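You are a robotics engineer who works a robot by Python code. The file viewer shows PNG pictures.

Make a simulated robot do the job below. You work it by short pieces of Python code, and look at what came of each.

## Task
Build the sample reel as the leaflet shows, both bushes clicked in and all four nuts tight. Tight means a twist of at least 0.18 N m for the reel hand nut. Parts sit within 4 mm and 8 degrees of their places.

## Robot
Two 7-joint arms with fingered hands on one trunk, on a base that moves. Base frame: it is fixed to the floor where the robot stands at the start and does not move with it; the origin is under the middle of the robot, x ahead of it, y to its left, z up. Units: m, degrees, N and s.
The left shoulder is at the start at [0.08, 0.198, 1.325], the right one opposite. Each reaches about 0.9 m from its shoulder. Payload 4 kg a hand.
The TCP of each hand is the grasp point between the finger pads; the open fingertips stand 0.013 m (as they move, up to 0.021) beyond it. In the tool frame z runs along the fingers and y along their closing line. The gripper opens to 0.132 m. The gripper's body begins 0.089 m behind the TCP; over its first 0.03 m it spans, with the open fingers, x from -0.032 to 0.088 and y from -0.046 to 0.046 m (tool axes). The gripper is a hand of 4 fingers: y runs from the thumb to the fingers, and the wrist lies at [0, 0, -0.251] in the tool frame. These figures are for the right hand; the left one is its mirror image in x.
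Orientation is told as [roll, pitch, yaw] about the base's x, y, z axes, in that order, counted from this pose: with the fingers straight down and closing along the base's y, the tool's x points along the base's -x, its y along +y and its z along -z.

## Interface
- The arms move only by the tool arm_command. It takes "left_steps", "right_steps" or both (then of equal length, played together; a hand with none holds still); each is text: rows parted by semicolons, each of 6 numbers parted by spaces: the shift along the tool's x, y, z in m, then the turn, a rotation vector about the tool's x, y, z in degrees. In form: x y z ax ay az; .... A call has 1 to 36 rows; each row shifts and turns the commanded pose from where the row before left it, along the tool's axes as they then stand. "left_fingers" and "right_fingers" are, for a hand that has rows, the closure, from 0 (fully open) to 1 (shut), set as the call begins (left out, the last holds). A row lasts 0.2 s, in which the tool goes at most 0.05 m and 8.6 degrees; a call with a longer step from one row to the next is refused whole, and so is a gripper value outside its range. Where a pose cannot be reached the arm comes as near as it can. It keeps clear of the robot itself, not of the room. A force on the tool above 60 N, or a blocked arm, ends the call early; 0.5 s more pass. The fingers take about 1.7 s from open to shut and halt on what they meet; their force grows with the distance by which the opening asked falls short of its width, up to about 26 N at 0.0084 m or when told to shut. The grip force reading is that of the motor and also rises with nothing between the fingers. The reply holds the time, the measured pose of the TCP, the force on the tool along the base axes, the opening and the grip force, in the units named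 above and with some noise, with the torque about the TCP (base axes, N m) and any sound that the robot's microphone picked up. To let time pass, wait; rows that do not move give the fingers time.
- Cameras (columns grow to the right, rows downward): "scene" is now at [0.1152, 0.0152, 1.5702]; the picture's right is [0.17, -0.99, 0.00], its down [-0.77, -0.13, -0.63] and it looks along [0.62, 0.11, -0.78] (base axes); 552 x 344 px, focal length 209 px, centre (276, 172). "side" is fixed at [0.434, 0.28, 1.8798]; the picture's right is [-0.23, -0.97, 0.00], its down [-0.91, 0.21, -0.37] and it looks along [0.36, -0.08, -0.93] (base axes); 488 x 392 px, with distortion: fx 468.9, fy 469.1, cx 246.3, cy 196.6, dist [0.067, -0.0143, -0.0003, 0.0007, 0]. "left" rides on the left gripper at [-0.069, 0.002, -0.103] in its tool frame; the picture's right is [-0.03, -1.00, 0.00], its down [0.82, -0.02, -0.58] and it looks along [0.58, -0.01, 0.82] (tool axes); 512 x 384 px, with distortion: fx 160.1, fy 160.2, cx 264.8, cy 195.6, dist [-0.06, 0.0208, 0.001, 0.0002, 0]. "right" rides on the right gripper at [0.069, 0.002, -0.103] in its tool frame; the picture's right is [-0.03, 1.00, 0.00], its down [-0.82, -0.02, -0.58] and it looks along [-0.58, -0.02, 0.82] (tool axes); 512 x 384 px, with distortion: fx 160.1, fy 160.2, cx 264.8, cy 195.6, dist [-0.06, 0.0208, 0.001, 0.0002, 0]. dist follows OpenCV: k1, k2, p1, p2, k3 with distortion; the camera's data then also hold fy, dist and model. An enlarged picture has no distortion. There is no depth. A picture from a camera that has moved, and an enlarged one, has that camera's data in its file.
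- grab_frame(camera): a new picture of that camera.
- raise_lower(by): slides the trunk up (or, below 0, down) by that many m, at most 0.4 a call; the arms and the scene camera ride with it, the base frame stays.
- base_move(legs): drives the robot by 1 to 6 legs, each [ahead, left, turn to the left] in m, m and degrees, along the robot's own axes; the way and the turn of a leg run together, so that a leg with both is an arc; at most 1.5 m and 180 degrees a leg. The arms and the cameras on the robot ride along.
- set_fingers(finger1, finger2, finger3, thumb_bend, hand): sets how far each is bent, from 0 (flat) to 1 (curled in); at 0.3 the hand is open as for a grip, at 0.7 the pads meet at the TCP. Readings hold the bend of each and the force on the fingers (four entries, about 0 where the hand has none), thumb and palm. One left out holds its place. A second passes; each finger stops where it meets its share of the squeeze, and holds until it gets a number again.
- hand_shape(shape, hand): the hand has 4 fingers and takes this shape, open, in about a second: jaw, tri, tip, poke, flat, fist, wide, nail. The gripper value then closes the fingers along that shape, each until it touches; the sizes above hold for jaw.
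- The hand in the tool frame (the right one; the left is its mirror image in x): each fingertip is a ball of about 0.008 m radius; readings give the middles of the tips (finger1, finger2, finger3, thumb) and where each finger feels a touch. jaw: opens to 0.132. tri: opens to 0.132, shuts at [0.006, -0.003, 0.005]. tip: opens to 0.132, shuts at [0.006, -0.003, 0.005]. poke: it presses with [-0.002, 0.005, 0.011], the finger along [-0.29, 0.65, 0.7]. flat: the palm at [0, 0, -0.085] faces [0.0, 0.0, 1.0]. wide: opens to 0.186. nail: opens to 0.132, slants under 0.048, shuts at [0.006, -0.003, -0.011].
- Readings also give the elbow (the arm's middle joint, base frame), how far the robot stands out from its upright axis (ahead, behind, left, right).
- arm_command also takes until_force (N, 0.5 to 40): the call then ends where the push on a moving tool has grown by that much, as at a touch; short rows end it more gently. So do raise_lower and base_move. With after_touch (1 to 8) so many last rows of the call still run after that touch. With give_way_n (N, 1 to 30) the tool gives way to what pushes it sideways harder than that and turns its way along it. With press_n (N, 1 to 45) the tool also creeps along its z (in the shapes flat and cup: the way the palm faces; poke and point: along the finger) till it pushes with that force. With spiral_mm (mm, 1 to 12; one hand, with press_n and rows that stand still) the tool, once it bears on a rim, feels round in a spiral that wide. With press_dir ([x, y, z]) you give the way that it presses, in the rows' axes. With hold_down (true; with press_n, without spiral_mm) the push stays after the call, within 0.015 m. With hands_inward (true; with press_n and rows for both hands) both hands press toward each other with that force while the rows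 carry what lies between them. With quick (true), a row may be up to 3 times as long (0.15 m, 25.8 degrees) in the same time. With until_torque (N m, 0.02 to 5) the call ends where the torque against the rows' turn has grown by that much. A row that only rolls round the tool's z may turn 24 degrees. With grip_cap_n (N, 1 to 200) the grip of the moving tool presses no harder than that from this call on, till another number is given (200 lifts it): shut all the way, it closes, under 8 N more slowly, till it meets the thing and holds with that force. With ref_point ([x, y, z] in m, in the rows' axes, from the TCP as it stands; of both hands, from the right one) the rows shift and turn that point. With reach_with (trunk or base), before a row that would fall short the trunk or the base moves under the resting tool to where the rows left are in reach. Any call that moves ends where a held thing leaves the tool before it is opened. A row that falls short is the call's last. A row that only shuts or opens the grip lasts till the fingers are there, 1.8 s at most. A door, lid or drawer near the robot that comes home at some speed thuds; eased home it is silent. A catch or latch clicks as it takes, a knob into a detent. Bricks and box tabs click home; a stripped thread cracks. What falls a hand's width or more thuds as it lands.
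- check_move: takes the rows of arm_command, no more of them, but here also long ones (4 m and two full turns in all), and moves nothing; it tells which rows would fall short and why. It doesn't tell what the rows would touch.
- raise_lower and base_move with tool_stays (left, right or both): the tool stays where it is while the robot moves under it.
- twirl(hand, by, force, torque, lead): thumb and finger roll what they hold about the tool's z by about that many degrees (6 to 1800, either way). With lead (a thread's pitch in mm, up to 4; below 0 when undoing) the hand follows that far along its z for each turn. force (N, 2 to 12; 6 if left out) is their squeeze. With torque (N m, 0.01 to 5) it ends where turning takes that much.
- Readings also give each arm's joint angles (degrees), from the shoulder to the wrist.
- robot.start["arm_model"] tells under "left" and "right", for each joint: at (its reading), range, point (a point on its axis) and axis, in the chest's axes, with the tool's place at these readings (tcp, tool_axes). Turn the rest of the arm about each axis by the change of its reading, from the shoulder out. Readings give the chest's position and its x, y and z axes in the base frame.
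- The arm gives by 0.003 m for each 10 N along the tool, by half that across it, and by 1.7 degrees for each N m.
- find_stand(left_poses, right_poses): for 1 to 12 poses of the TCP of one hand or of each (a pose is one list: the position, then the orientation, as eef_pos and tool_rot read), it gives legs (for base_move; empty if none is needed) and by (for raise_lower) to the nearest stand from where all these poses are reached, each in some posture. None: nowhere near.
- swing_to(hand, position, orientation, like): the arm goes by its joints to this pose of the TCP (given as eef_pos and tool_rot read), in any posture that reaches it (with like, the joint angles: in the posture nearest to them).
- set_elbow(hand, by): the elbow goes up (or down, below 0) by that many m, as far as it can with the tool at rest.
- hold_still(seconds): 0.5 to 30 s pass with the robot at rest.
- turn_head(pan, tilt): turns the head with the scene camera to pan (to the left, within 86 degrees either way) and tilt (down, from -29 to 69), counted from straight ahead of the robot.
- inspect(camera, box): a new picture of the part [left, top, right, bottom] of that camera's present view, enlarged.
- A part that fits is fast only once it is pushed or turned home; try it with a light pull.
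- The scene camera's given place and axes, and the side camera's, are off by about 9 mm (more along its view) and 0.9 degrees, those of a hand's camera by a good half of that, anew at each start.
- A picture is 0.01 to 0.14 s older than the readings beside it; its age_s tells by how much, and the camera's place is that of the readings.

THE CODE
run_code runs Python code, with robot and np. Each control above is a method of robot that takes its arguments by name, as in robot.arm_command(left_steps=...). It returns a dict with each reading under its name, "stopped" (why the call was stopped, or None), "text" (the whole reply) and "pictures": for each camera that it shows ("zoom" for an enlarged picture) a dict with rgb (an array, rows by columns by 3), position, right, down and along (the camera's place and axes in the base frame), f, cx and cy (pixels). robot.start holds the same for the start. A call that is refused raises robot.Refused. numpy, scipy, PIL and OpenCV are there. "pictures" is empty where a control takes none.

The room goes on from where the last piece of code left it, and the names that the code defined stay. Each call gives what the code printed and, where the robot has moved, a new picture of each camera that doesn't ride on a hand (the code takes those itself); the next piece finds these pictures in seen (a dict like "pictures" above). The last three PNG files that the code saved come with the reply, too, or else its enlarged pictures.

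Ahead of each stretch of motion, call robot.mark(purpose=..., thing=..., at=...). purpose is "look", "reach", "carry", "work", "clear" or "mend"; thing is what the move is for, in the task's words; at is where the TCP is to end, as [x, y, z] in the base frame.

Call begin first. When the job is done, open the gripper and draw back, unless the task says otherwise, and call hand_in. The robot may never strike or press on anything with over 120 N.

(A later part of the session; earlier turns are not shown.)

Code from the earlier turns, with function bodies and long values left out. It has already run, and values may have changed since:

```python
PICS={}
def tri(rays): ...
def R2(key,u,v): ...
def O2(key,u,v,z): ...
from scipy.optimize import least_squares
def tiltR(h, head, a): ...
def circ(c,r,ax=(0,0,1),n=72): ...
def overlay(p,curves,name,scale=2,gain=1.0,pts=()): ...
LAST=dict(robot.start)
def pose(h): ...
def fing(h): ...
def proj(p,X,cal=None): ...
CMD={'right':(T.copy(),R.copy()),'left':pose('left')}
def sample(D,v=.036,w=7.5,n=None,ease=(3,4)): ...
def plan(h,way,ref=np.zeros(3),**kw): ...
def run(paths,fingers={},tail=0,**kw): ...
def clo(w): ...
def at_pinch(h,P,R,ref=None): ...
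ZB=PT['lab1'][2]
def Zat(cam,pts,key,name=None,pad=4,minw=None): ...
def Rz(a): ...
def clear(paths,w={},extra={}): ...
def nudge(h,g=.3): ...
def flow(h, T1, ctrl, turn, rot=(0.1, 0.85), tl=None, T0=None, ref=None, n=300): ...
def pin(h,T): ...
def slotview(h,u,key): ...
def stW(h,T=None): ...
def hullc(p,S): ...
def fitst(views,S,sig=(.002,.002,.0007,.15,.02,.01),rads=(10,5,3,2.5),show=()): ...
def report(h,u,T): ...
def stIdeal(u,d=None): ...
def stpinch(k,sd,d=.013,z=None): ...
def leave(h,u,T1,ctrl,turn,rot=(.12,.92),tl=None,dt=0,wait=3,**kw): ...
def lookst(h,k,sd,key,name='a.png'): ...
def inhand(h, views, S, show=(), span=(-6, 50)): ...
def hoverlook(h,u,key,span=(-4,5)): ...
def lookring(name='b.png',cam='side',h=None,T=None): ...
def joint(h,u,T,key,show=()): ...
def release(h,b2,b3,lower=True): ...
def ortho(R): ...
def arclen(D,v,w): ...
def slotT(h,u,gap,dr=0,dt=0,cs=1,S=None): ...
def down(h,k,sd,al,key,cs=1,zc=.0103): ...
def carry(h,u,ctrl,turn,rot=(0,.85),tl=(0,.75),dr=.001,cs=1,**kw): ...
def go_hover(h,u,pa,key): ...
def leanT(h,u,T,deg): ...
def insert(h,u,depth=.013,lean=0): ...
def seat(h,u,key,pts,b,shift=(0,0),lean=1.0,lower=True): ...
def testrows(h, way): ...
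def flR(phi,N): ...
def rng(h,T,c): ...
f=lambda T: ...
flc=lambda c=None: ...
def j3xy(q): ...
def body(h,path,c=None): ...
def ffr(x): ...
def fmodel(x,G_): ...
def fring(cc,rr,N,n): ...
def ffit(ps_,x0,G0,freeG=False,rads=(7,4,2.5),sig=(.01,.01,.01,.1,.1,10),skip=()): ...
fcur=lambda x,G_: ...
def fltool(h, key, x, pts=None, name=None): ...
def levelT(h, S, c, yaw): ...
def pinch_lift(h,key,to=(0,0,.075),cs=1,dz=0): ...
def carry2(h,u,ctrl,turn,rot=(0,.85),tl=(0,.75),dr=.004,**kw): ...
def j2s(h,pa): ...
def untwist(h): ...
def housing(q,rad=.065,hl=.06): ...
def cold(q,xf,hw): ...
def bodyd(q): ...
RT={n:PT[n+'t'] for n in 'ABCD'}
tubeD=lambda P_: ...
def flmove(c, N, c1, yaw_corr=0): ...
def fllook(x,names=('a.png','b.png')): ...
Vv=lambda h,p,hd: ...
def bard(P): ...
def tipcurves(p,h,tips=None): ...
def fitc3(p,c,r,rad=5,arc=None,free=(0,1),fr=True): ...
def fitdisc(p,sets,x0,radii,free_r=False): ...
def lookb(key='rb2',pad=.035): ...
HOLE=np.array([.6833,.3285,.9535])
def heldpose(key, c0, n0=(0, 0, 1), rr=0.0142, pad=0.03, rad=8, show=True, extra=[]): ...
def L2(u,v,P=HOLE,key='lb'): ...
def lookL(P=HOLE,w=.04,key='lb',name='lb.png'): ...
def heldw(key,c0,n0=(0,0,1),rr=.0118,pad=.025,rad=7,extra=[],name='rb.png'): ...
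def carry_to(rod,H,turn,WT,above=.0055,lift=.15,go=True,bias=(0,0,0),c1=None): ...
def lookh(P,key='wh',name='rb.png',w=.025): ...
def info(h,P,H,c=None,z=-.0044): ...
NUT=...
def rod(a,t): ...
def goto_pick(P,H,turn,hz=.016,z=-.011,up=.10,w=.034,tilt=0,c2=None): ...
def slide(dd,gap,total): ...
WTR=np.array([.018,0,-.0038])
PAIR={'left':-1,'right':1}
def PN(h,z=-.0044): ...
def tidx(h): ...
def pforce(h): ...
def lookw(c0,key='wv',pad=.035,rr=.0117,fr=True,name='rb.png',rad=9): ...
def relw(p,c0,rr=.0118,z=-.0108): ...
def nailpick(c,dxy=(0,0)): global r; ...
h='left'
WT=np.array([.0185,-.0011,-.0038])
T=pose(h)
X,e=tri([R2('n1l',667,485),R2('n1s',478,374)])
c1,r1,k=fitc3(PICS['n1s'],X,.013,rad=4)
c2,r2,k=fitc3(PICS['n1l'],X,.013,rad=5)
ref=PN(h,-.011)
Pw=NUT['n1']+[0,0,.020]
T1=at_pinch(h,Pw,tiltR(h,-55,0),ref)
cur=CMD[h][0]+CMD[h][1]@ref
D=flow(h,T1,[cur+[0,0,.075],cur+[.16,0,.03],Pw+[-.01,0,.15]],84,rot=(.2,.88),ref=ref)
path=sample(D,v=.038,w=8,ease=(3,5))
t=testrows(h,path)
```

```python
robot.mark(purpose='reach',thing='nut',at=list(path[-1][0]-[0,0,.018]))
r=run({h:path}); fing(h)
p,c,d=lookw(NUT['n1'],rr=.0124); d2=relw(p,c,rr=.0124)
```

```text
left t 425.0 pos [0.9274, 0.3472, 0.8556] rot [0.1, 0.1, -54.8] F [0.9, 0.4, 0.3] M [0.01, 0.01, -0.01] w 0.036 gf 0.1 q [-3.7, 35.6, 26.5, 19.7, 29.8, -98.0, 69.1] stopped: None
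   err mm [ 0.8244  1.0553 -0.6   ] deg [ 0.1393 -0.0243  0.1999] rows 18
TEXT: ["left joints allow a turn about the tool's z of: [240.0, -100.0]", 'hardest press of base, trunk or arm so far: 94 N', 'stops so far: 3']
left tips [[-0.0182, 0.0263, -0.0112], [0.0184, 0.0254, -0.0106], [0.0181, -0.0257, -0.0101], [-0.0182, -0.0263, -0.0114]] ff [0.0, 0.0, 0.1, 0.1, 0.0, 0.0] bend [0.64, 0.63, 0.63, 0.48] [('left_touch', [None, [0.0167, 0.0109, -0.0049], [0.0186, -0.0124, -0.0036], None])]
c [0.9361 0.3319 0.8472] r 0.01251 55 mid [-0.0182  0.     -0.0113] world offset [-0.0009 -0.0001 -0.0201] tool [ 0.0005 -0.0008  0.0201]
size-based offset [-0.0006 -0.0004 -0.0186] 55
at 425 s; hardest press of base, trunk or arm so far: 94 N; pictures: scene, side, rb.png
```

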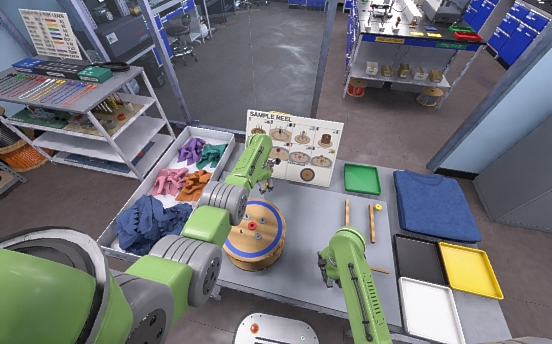

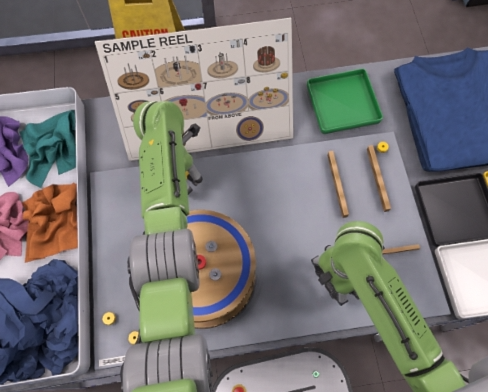

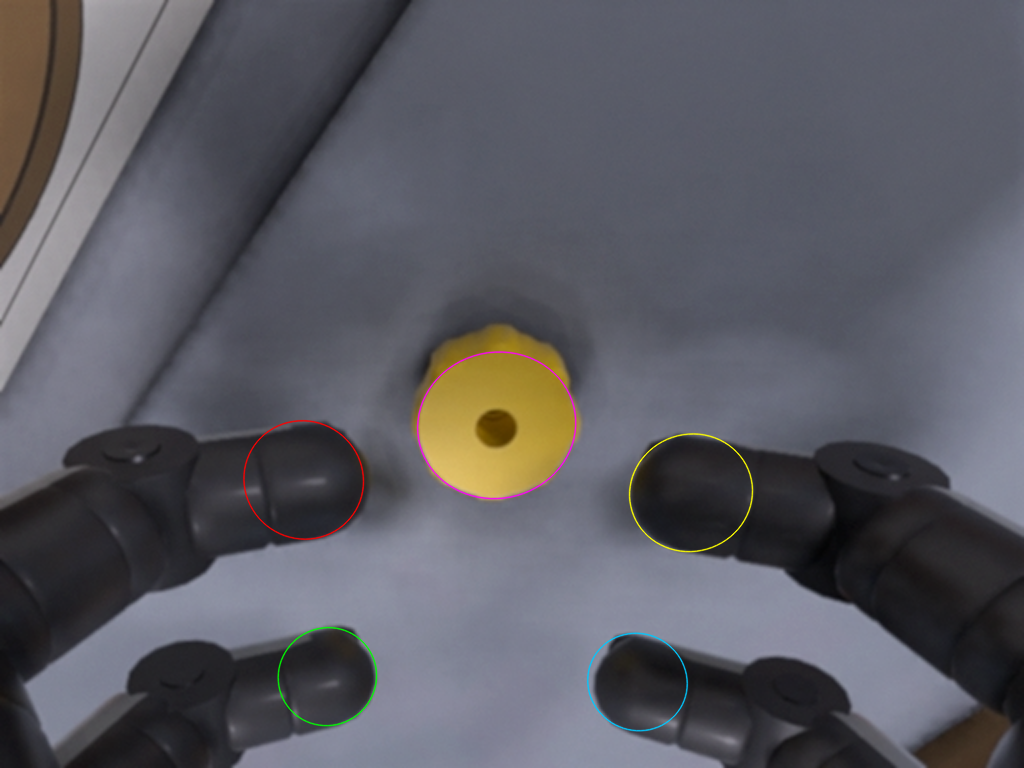

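```python
dm=(d+d2)/2
r=run({h:plan(h,[(CMD[h][0]+[dm[0],dm[1],dm[2]+.0012],CMD[h][1])],v=.009,ease=(1,2))})
p,c,d=lookw(c,rr=.0124); d2=relw(p,c,rr=.0125); dm=(d+d2)/2
```

```text
left t 426.3 pos [0.9277, 0.347, 0.8389] rot [0.1, 0.1, -54.8] F [0.7, 0.9, -1.4] M [-0.03, 0.0, 0.0] w 0.036 gf 0.1 q [-3.8, 38.3, 21.5, 18.8, 28.0, -93.9, 67.3] stopped: None
   err mm [1.9029 1.0878 0.8493] deg [ 0.1393 -0.0243  0.1999] rows 4
TEXT: ["left joints allow a turn about the tool's z of: [240.0, -100.0]", 'hardest press of base, trunk or arm so far: 94 N', 'stops so far: 3']
c [0.937  0.3311 0.8472] r 0.01243 60 mid [-0.0182  0.     -0.0113] world offset [-0.0001 -0.0004 -0.0027] tool [-0.0003 -0.0003  0.0027]
size-based offset [-0.0003 -0.0002 -0.0028] 60
at 426 s; hardest press of base, trunk or arm so far: 94 N; pictures: scene, side, rb.png
```

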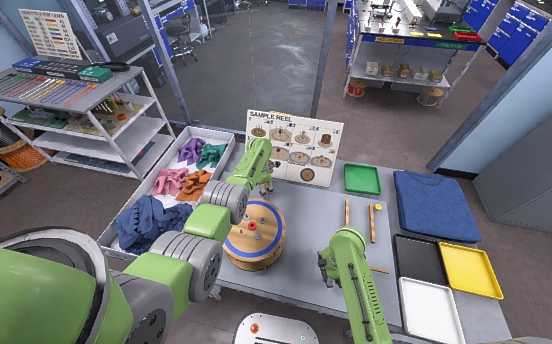

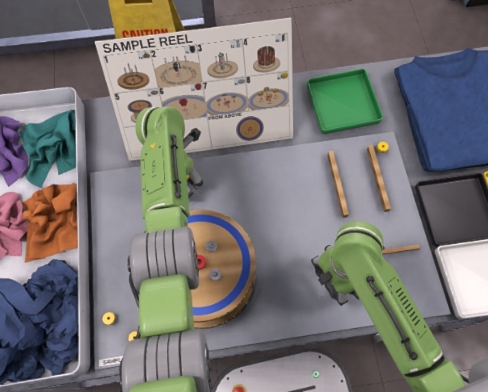

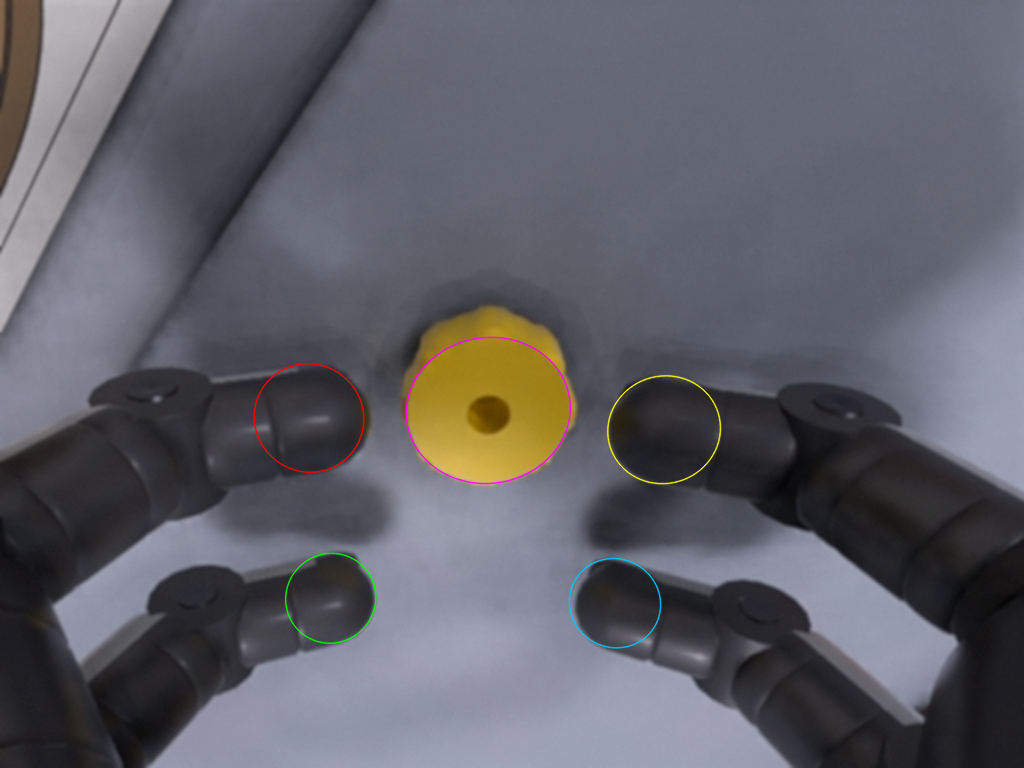

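```python
def nutpick(c,dm):
    global r
    p0_,R_=CMD[h]
    r=run({h:[CMD[h],(p0_+[dm[0],dm[1],dm[2]+.0015],R_)]},{h:1.0},tail=9,grip_cap_n=10); fing(h)
    p,c,d=lookw(c,rr=.0124,name='rb0.png'); T=p['T']; NT=T[1].T@(c-T[0]); print('NT',NT)
    if min(pforce(h))>3:
        robot.mark(purpose='carry',thing='nut',at=list(CMD[h][0]+[0,0,.028]))
        p0_,R_=CMD[h]
        r=run({h:[CMD[h]]+[(p0_+[0,0,z],R_) for z in (.004,.012,.020,.028)]}); fing(h)
        T=pose(h); p,c,n=heldw('wh',T[0]+T[1]@NT,rr=.0124); NT=p['T'][1].T@(c-p['T'][0])
    return NT
NTL=nutpick(c,dm)
```

```text
left t 428.9 pos [0.9265, 0.3454, 0.8363] rot [0.1, 0.1, -54.8] F [-0.7, -0.1, -0.2] M [0.01, 0.01, 0.03] w 0.0097 gf 9.8 q [-3.8, 38.3, 21.3, 18.8, 27.9, -93.6, 67.3] stopped: None
   err mm [ 0.9244 -0.2233 -0.4877] deg [ 0.1393 -0.0243  0.1999] rows 10
TEXT: ["left joints allow a turn about the tool's z of: [240.0, -100.0]", 'hardest press of base, trunk or arm so far: 94 N', 'stops so far: 3']
left tips [[-0.0177, 0.0208, -0.0111], [0.0181, 0.0064, -0.0109], [0.0181, -0.006, -0.0109], [-0.0179, -0.0185, -0.0115]] ff [9.9, 0.1, 0.1, 0.2, 9.8, 0.1] bend [0.69, 0.76, 0.76, 0.53] [('left_touch', [[-0.0181, 0.0139, -0.0101], None, None, [-0.0183, -0.0127, -0.0099]])]
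c [0.9365 0.3318 0.8472] r 0.01261 36 mid [-0.0178  0.0011 -0.0113] world offset [ 0.0003  0.0007 -0.0011] tool [0.0004 0.0007 0.0011]
NT [-0.0176  0.0007 -0.0102]
left t 430.2 pos [0.9254, 0.347, 0.8635] rot [0.2, 0.1, -54.8] F [-0.2, -0.1, 1.0] M [-0.06, 0.01, 0.02] w 0.009 gf 9.7 q [-3.7, 33.8, 29.6, 19.8, 30.6, -99.8, 69.9] stopped: None
   err mm [-0.1756  1.3767 -1.2877] deg [ 0.1968 -0.1061  0.1998] rows 4
TEXT: ["left joints allow a turn about the tool's z of: [240.0, -100.0]", 'hardest press of base, trunk or arm so far: 94 N', 'stops so far: 3']
left tips [[-0.0177, 0.0208, -0.0111], [0.0181, 0.0064, -0.0109], [0.0181, -0.006, -0.0109], [-0.0179, -0.0185, -0.0115]] ff [10.0, 0.1, 0.0, 0.0, 9.6, 0.0] bend [0.69, 0.76, 0.75, 0.53] [('left_touch', [[-0.0187, 0.0138, -0.0101], None, None, [-0.0181, -0.0125, -0.0087]])]
top [0.9362 0.3322 0.8743] tilt deg [-3.3367 -1.2538] inl 70 / 80 tool [-0.0179  0.0003 -0.0102] [ 0.0161 -0.0589 -0.9981]
at 430 s; hardest press of base, trunk or arm so far: 94 N; pictures: scene, side, rb0.png, rb.png
```

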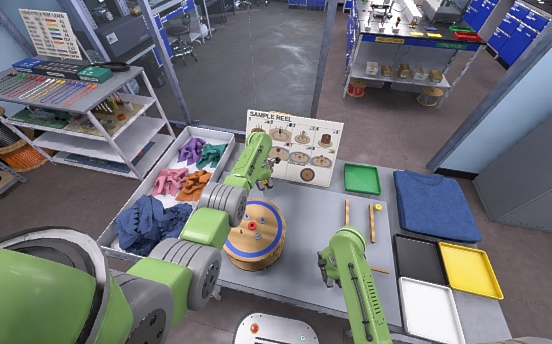

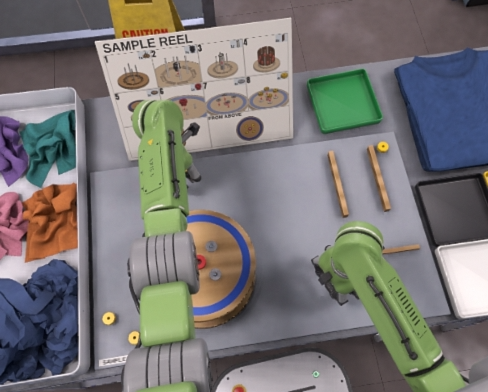

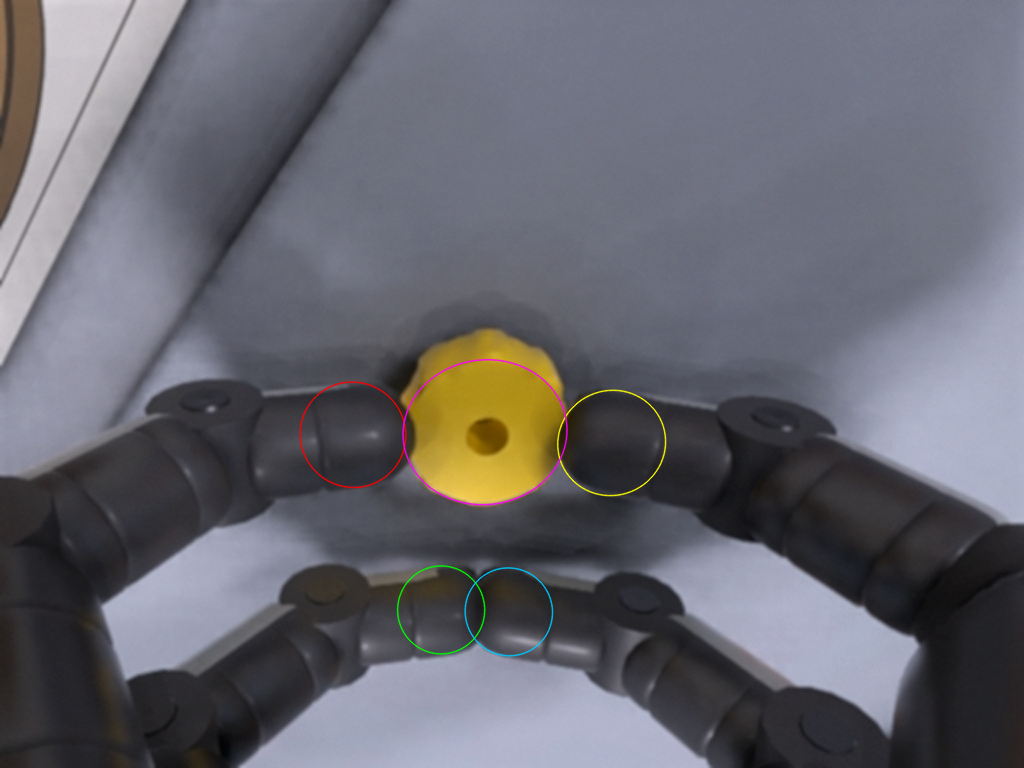

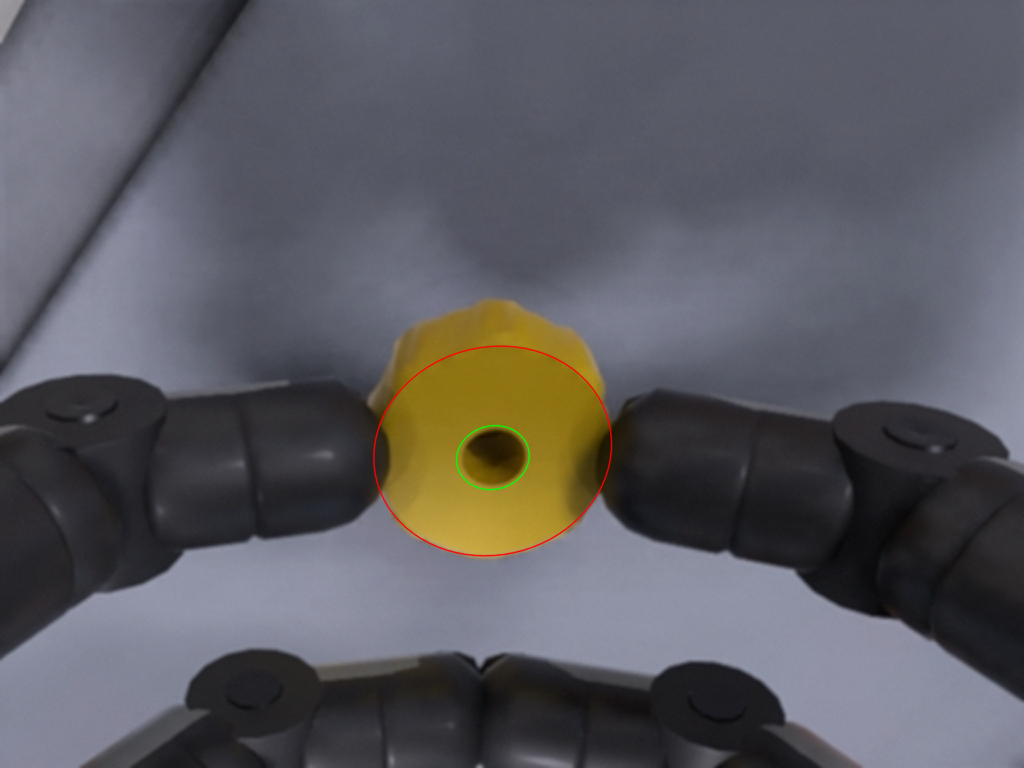

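```python
h='left'; nudge(h,.6)
T1=(np.array([.825,.69,.995]),tiltR(h,-40,0))
D=flow(h,T1,[CMD[h][0]+[-.02,.02,.10],np.array([.90,.56,1.0])],15,ref=np.zeros(3))
pathL=sample(D,v=.04,w=8,ease=(3,4)); print(len(pathL),testrows(h,pathL)); body(h,pathL[::2]); clear({h:pathL},{h:.03})
h='right'; WT=WTR
keep=(CMD['left'],list(LAST['left_joint angles'])); CMD['left']=pathL[-1]
T=pose(h); p,c,n=heldw('wh',T[0]+T[1]@WT)
pathR=carry_to('D',-66,6,WT,above=.006,lift=.16)
CMD['left']=keep[0]
```

```text
15 every row is in reach
left upper arm margin mm: likely [194. 184. 169. 153. 145. 141. 139. 141.] worst [190. 180. 161. 149. 145. 141. 139. 141.]
left wrist range [  30. -138.   67.] [ 53. -99.  82.] end [  34.   29.   38.   40.   51. -136.   67.]
clear mm {('l', 'board'): (18, 0, 21), ('l', 'cloth'): (15, 14, 7)} rows 14
top [0.6129 0.0344 0.8597] tilt deg [-0.6005  1.8657] inl 65 / 78 tool [ 0.0193  0.0001 -0.0029] [-0.0356  0.0009 -0.9994]
16 right hand would fall short: row 10, 11, 12, 13, 14, 15 (row 10: the arm would meet the other arm; short by 0.026 m and 1.0 degrees; no clear posture reaches the last pose from here; it does with the base 0.0 m ahead and 0.1 to th
right upper arm margin mm: likely [38. 41. 51. 65. 72. 81. 81. 86.] worst [35. 38. 51. 64. 72. 79. 81. 81.]
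right wrist range [  43. -152. -140.] [  63. -123.  -95.] end [ -54.    0.   79.   22.   44. -125. -106.]
clear mm {('r', 'board'): (10, 0, 21), ('r', 'rods'): (6, 14, 7), ('r', 'top'): (6, 15, 0), ('r', 'staves'): (12, 15, 21), 'hands': (28, 15, 0)} rows 15
at 430 s; hardest press of base, trunk or arm so far: 94 N; pictures: scene, side, rb.png
```

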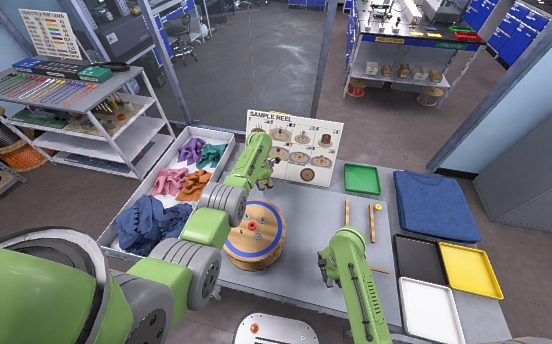

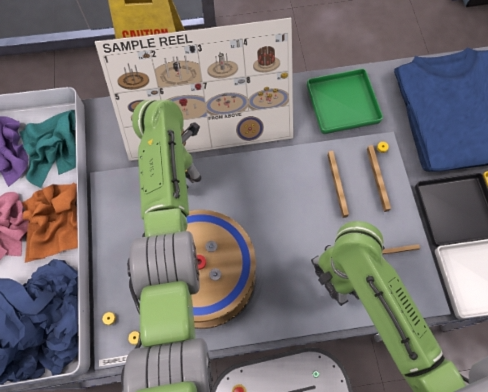

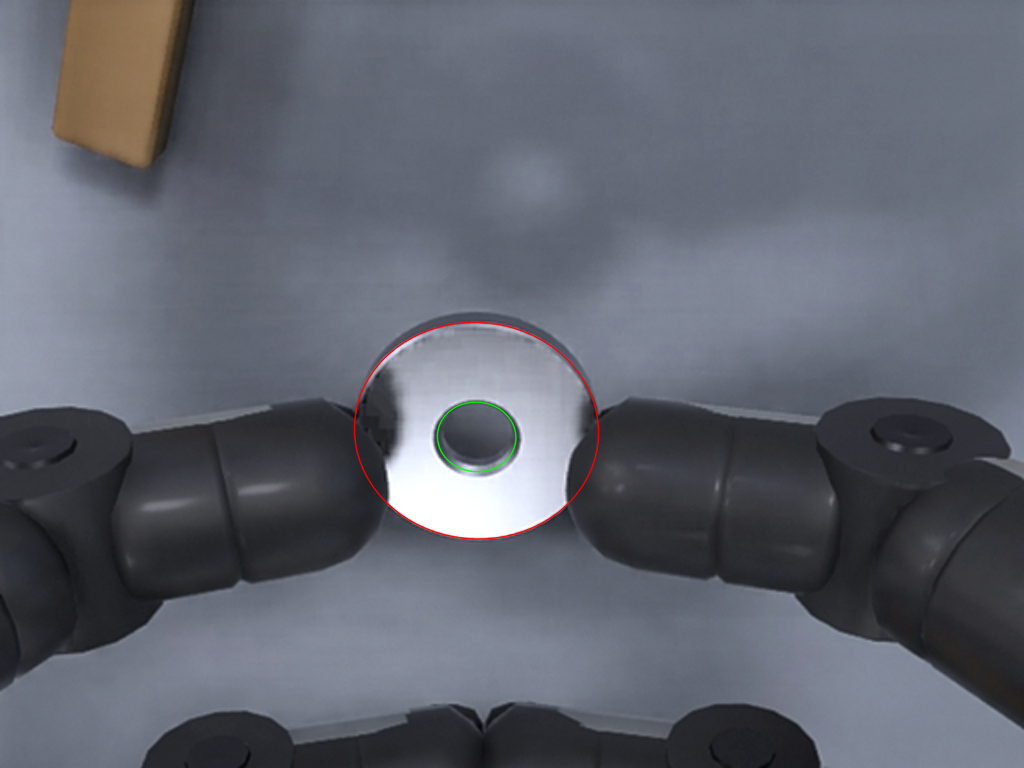

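```python
robot.mark(purpose='carry',thing='nut',at=list(pathL[-1][0]))
r=run({'left':pathL}); fing('left')
WT=np.array([.0192,.0001,-.0036]); pathR=carry_to('D',-66,6,WT,above=.006,lift=.16)
t=testrows(h,pathR)
if t.startswith('every'):
    robot.mark(purpose='carry',thing='washer',at=list(pathR[-1][0]-[0,0,.02]))
    r=run({h:pathR}); fing(h)
    T=pose(h); Rt=np.array(RT['D'])
    p,c,n=heldw('wh',T[0]+T[1]@WT,extra=[circ(Rt,.003),circ(HOLE+[0,0,.010],.0142)],pad=.045)
def checkL():
    global h
    k=h; h='left'; T=pose(h); p,c,n=heldw('nl',T[0]+T[1]@NTL,rr=.0124,name='nl.png'); h=k
checkL()
```

```text
left t 434.3 pos [0.827, 0.6902, 0.9939] rot [-0.2, 0.1, -40.3] F [-0.1, 0.7, 0.2] M [0.01, 0.02, 0.03] w 0.0084 gf 9.9 q [33.8, 25.9, 51.4, 24.5, 45.4, -127.6, 61.5] stopped: None
   err mm [ 2.   0.2 -1.1] deg [-0.0884  0.2054 -0.2998] rows 14
TEXT: ["left joints allow a turn about the tool's z of: [250.0, -110.0]", 'hardest press of base, trunk or arm so far: 94 N', 'stops so far: 3']
left tips [[-0.0173, 0.0195, -0.0108], [0.0181, 0.0064, -0.0109], [0.0181, -0.006, -0.0109], [-0.0183, -0.0178, -0.01]] ff [8.9, 0.1, 0.0, 0.0, 9.8, 0.1] bend [0.69, 0.76, 0.75, 0.53] [('left_touch', [[-0.0188, 0.0138, -0.0049], None, None, [-0.0175, -0.0135, -0.0042]])]
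16 every row is in reach
right upper arm margin mm: likely [35. 41. 51. 65. 72. 81. 82. 84.] worst [35. 38. 51. 63. 72. 78. 81. 81.]
right wrist range [  41. -152. -142.] [  63. -121.  -95.] end [ -54.    2.   70.   32.   47. -130. -103.]
clear mm {('r', 'board'): (10, 0, 21), ('r', 'rods'): (6, 15, 0), ('r', 'top'): (6, 15, 0), ('r', 'staves'): (12, 15, 21), 'hands': (27, 15, 0)} rows 15
right t 438.5 pos [0.6464, 0.3755, 0.9744] rot [-0.2, 0.0, 114.0] F [-0.2, 0.4, 0.3] M [-0.03, -0.03, -0.01] w 0.0066 gf 5.7 q [-54.0, 1.7, 63.2, 42.6, 51.6, -136.9, -98.4] stopped: None
   err mm [-2.6207 -1.0472  0.009 ] deg [ 0.0813 -0.1827 -0.    ] rows 15
TEXT: ["right joints allow a turn about the tool's z of: [280.0, -90.0]", 'hardest press of base, trunk or arm so far: 94 N', 'stops so far: 3']
right tips [[0.0175, 0.016, -0.01], [-0.0182, 0.0049, -0.0119], [-0.0179, -0.0073, -0.0113], [0.0185, -0.0165, -0.0099]] ff [4.9, 0.1, 0.0, 0.1, 4.9, 0.0] bend [0.71, 0.76, 0.75, 0.55] [('right_touch', [[0.0204, 0.0107, -0.0027], None, None, [0.0198, -0.012, -0.0029]])]
top [0.6551 0.3596 0.9758] tilt deg [-1.5809  2.2812] inl 74 / 78 tool [ 0.0181 -0.0001 -0.0009] [-0.0481  0.007  -0.9988]
top [0.8385 0.6789 1.0016] tilt deg [-5.4302 -8.9734] inl 67 / 80 tool [-0.0169 -0.0012 -0.0073] [-0.0275 -0.1831 -0.9827]
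at 439 s; hardest press of base, trunk or arm so far: 94 N; pictures: scene, side, rb.png, nl.png
```

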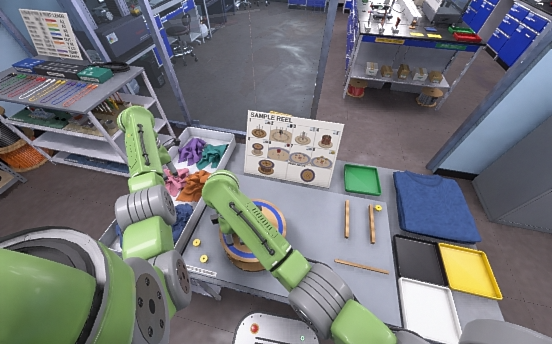

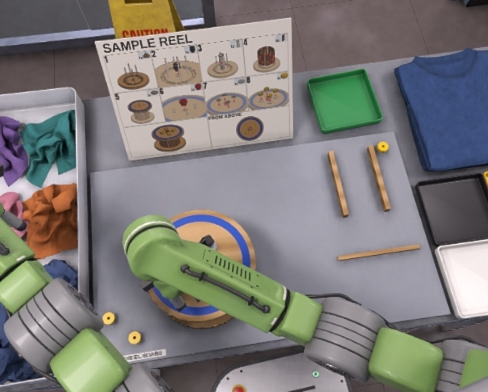

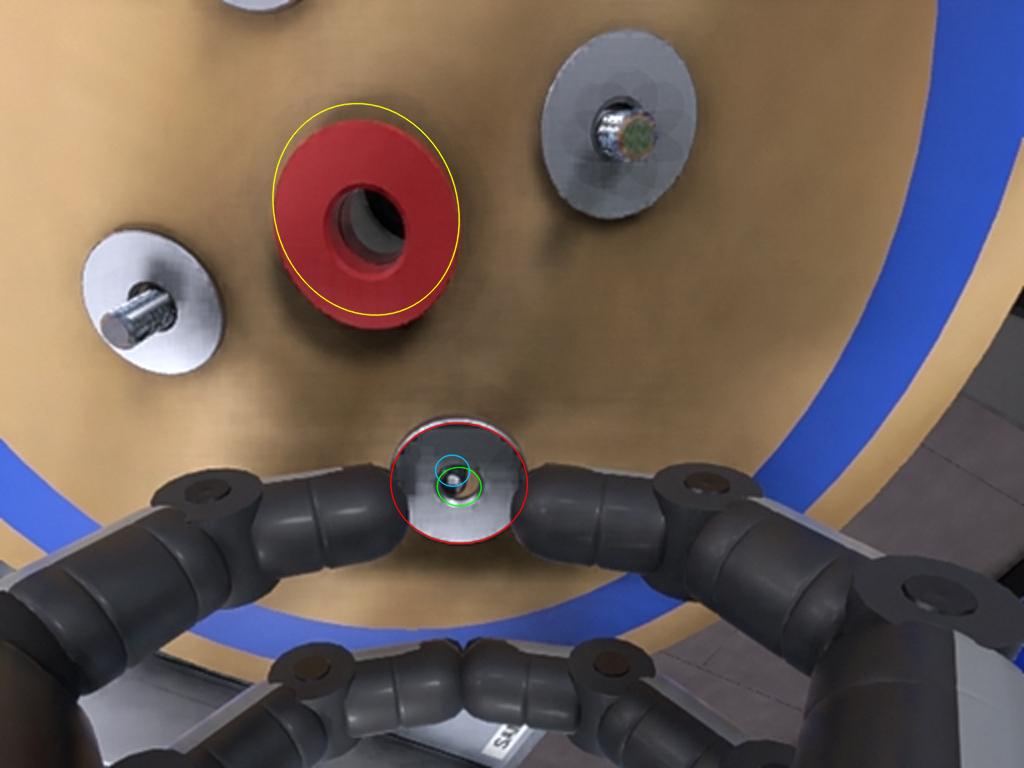

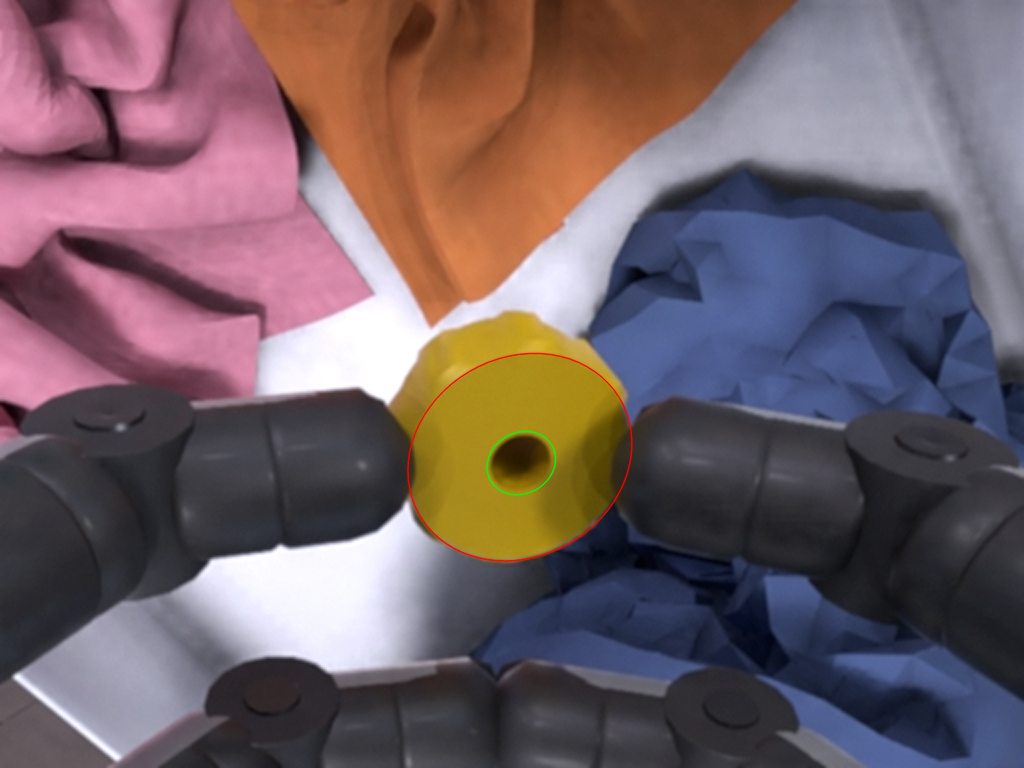

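```python
p0=PICS['wh']
obs=[(np.array(RT['A']),(117,329)),(np.array(RT['C']),(636,136)),(HOLE+[0,0,.010],(366,230))]
s=least_squares(lambda x:np.concatenate([proj(p0,X+x)*2-uv for X,uv in obs]),np.zeros(3),x_scale=1e-3); print(s.x,np.round(s.fun,1))
T=pose(h); p,c,n=heldw('wh2',T[0]+T[1]@WT,extra=[circ(Rt+s.x,.003),circ(Rt+s.x,.002)],pad=.012)
fing('left')
```

```text
[-0.0006  0.0023 -0.0008] [ 0.7  0.2 -0.7 -3.3  0.2  3.7]
top [0.6552 0.3593 0.976 ] tilt deg [-1.4518  2.3803] inl 73 / 78 tool [ 0.0183 -0.     -0.0012] [-0.0488  0.0042 -0.9988]
left tips [[-0.0173, 0.0195, -0.0108], [0.0181, 0.0064, -0.0109], [0.0181, -0.006, -0.0109], [-0.0183, -0.0178, -0.01]] ff [8.8, 0.0, 0.1, 0.0, 9.8, 0.1] bend [0.69, 0.76, 0.75, 0.53] [('left_touch', [[-0.02, 0.0143, -0.0055], None, None, [-0.0166, -0.0125, -0.0022]])]
at 439 s; hardest press of base, trunk or arm so far: 94 N; pictures: rb.png
```

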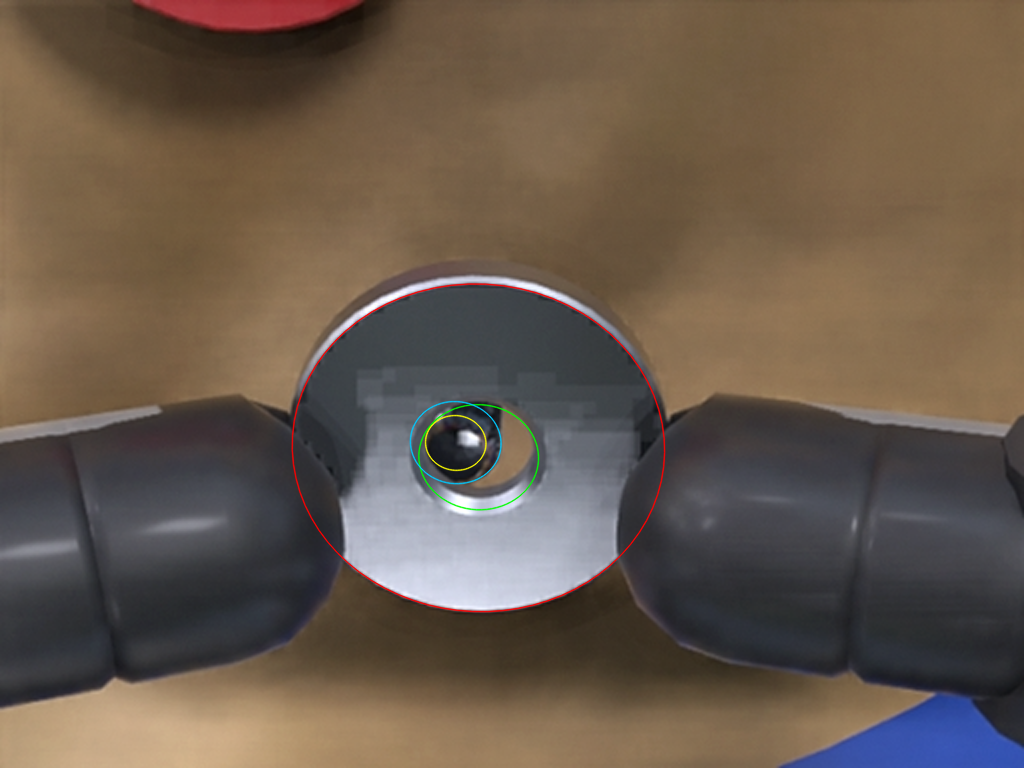

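```python
cw=O2('wh2',479,456,.9772); cr=O2('wh2',456,443,.9712); dd=cr-cw; print(dd,p['T'][1].T@dd); dd[2]=0
r=slide(dd,3.3,19.5); fing(h); fing('left')
T=pose(h); p=lookh(T[0]+T[1]@WT)
checkL()
```

```text
[ 0.0008  0.0026 -0.006 ] [-0.002  -0.0017  0.006 ]
right t 440.1 pos [0.6493, 0.379, 0.9718] rot [-0.2, 0.0, 114.0] F [-0.2, -0.2, -0.6] M [0.0, -0.02, -0.01] w 0.0067 gf 5.0 q [-54.1, 2.8, 61.9, 42.2, 50.9, -135.8, -99.1] stopped: stopped in row 6 (right hand): the force on the tool changed by as much as was asked; the commanded pose now lies on the row's line, as far along as the tool got
   err mm [-0.4873 -0.1307 16.909 ] deg [ 0.0813 -0.1827 -0.    ] rows 8
TEXT: ["right joints allow a turn about the tool's z of: [280.0, -90.0]", 'hardest press of base, trunk or arm so far: 94 N', 'stops so far: 3', "stopped in row 6 (right hand): the force on the tool changed by as much as was asked; the commanded pose now lies on the row's line, as far along as the tool got"]
right tips [[0.0175, 0.016, -0.01], [-0.0182, 0.0049, -0.0119], [-0.0179, -0.0073, -0.0113], [0.0185, -0.0165, -0.0099]] ff [5.6, 0.0, 0.0, 0.0, 5.5, 0.0] bend [0.71, 0.76, 0.75, 0.55] [('right_touch', [[0.02, 0.0115, -0.0026], None, None, [0.0201, -0.0115, -0.0024]])]
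left tips [[-0.0173, 0.0195, -0.0108], [0.0181, 0.0064, -0.0109], [0.0181, -0.006, -0.0109], [-0.0183, -0.0178, -0.01]] ff [8.8, 0.0, 0.1, 0.0, 9.7, 0.0] bend [0.69, 0.76, 0.75, 0.53] [('left_touch', [[-0.0196, 0.0141, -0.0043], None, None, [-0.016, -0.0133, -0.0036]])]
top [0.8401 0.6784 1.0047] tilt deg [-6.75   -5.3352] inl 60 / 80 tool [-0.0184 -0.0006 -0.0104] [ 0.0311 -0.1494 -0.9883]
at 440 s; hardest press of base, trunk or arm so far: 94 N; pictures: scene, side, rb.png, nl.png
```

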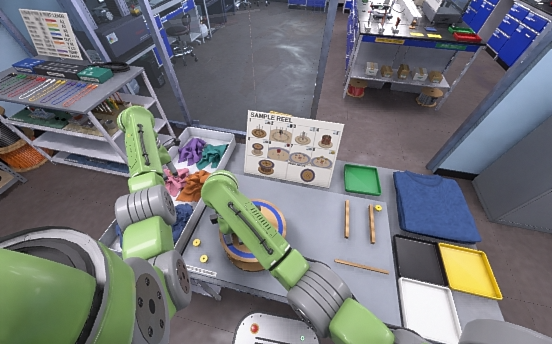

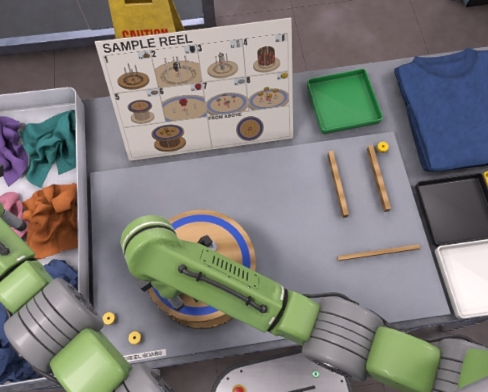

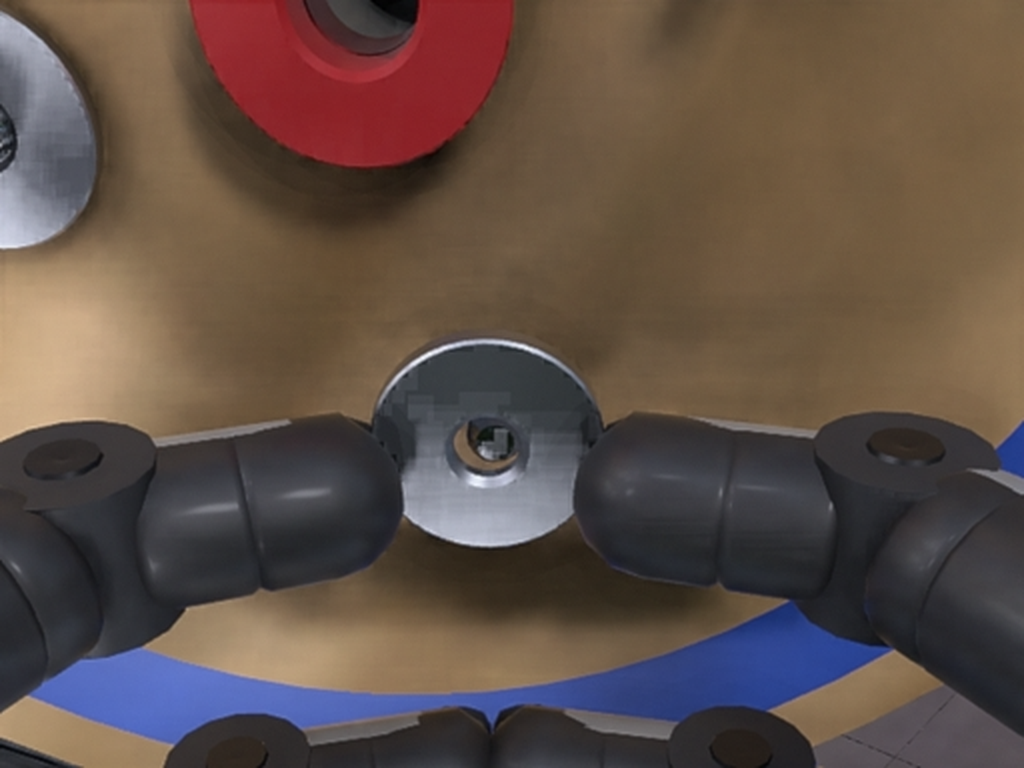

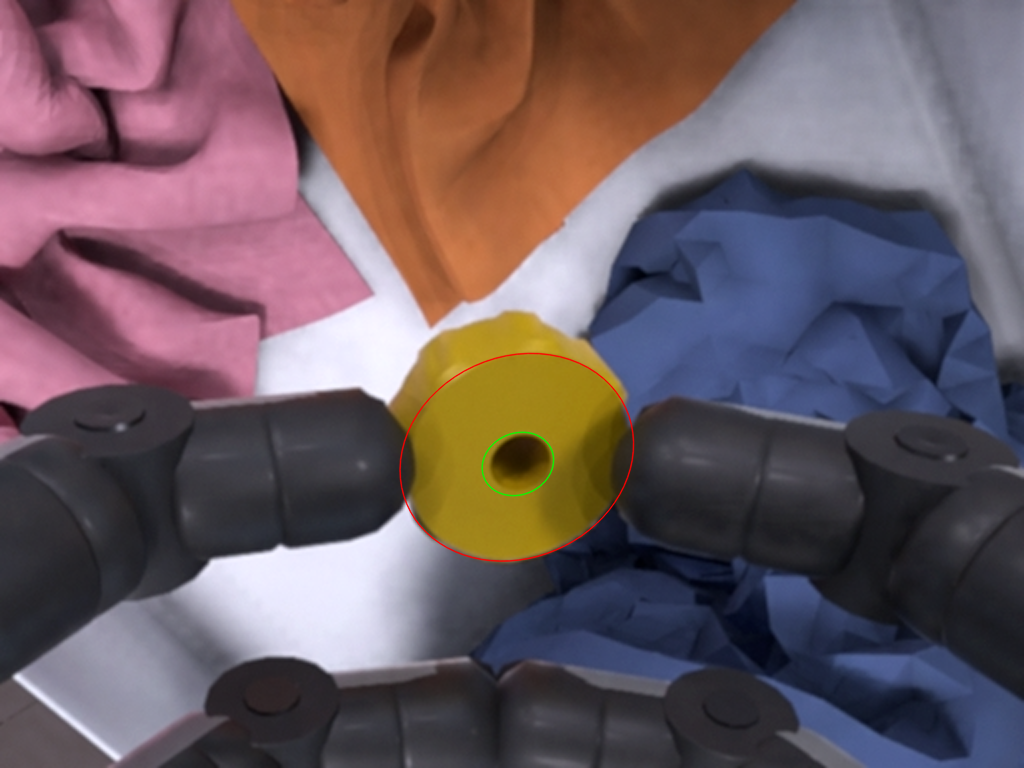

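```python
p0_,R_=CMD[h]; dd=R_@[0,.0008,0]
path=[CMD[h]]+[(p0_+dd+[0,0,-z*1e-3],R_) for z in (-.4,.6,2,4.5,8,12,15.5)]
r=run({h:path},until_force=2.5); fing(h)
T=pose(h); p=lookh(T[0]+T[1]@WT)
if not r['stopped']:
    robot.mark(purpose='clear',thing='washer',at=list(CMD[h][0]+[0,0,.04]))
    r=run({h:[CMD[h]]*2},{h:clo(.036)}); fing(h); p=lookh(T[0]+T[1]@WT,name='rb0.png',w=.05)
checkL()
```

```text
right t 442.1 pos [0.6488, 0.3764, 0.9541] rot [-0.1, 0.0, 114.0] F [-1.0, -0.1, -0.2] M [0.01, 0.02, 0.0] w 0.0067 gf 4.6 q [-54.2, 2.8, 59.3, 43.2, 48.9, -132.9, -101.1] stopped: None
   err mm [ 0.2308 -2.2746 -2.1972] deg [-0.0407  0.0914 -0.    ] rows 7
TEXT: ["right joints allow a turn about the tool's z of: [280.0, -80.0]", 'hardest press of base, trunk or arm so far: 94 N', 'stops so far: 3']
right tips [[0.0175, 0.016, -0.01], [-0.0182, 0.0049, -0.0119], [-0.0179, -0.0073, -0.0113], [0.0185, -0.0165, -0.0099]] ff [5.4, 0.1, 0.1, 0.0, 5.4, 0.0] bend [0.71, 0.76, 0.75, 0.55] [('right_touch', [[0.0208, 0.0106, -0.0034], None, None, [0.0207, -0.012, -0.0025]])]
right t 443.8 pos [0.6489, 0.3764, 0.9543] rot [-0.2, 0.0, 114.0] F [-0.2, 0.2, 0.9] M [0.01, -0.01, 0.0] w 0.0358 gf 0.0 q [-54.2, 2.8, 59.3, 43.2, 48.9, -132.9, -101.0] stopped: None
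   err mm [ 0.3308 -2.2746 -1.9972] deg [0. 0. 0.] rows 1
TEXT: ["right joints allow a turn about the tool's z of: [280.0, -80.0]", 'hardest press of base, trunk or arm so far: 94 N', 'stops so far: 3']
right tips [[0.0169, 0.0257, -0.0105], [-0.0175, 0.0261, -0.0107], [-0.0182, -0.0268, -0.011], [0.0196, -0.0274, -0.0101]] ff [0.1, 0.0, 0.0, 0.0, 0.1, 0.0] bend [0.64, 0.63, 0.64, 0.48] [('right_touch', [[0.0208, 0.0106, -0.0034], None, None, [0.0207, -0.012, -0.0025]])]
top [0.8385 0.6789 1.0016] tilt deg [-5.4747 -8.8974] inl 66 / 80 tool [-0.0169 -0.0012 -0.0074] [-0.026  -0.1826 -0.9828]
at 444 s; hardest press of base, trunk or arm so far: 94 N; pictures: scene, side, rb.png, rb0.png, nl.png
```

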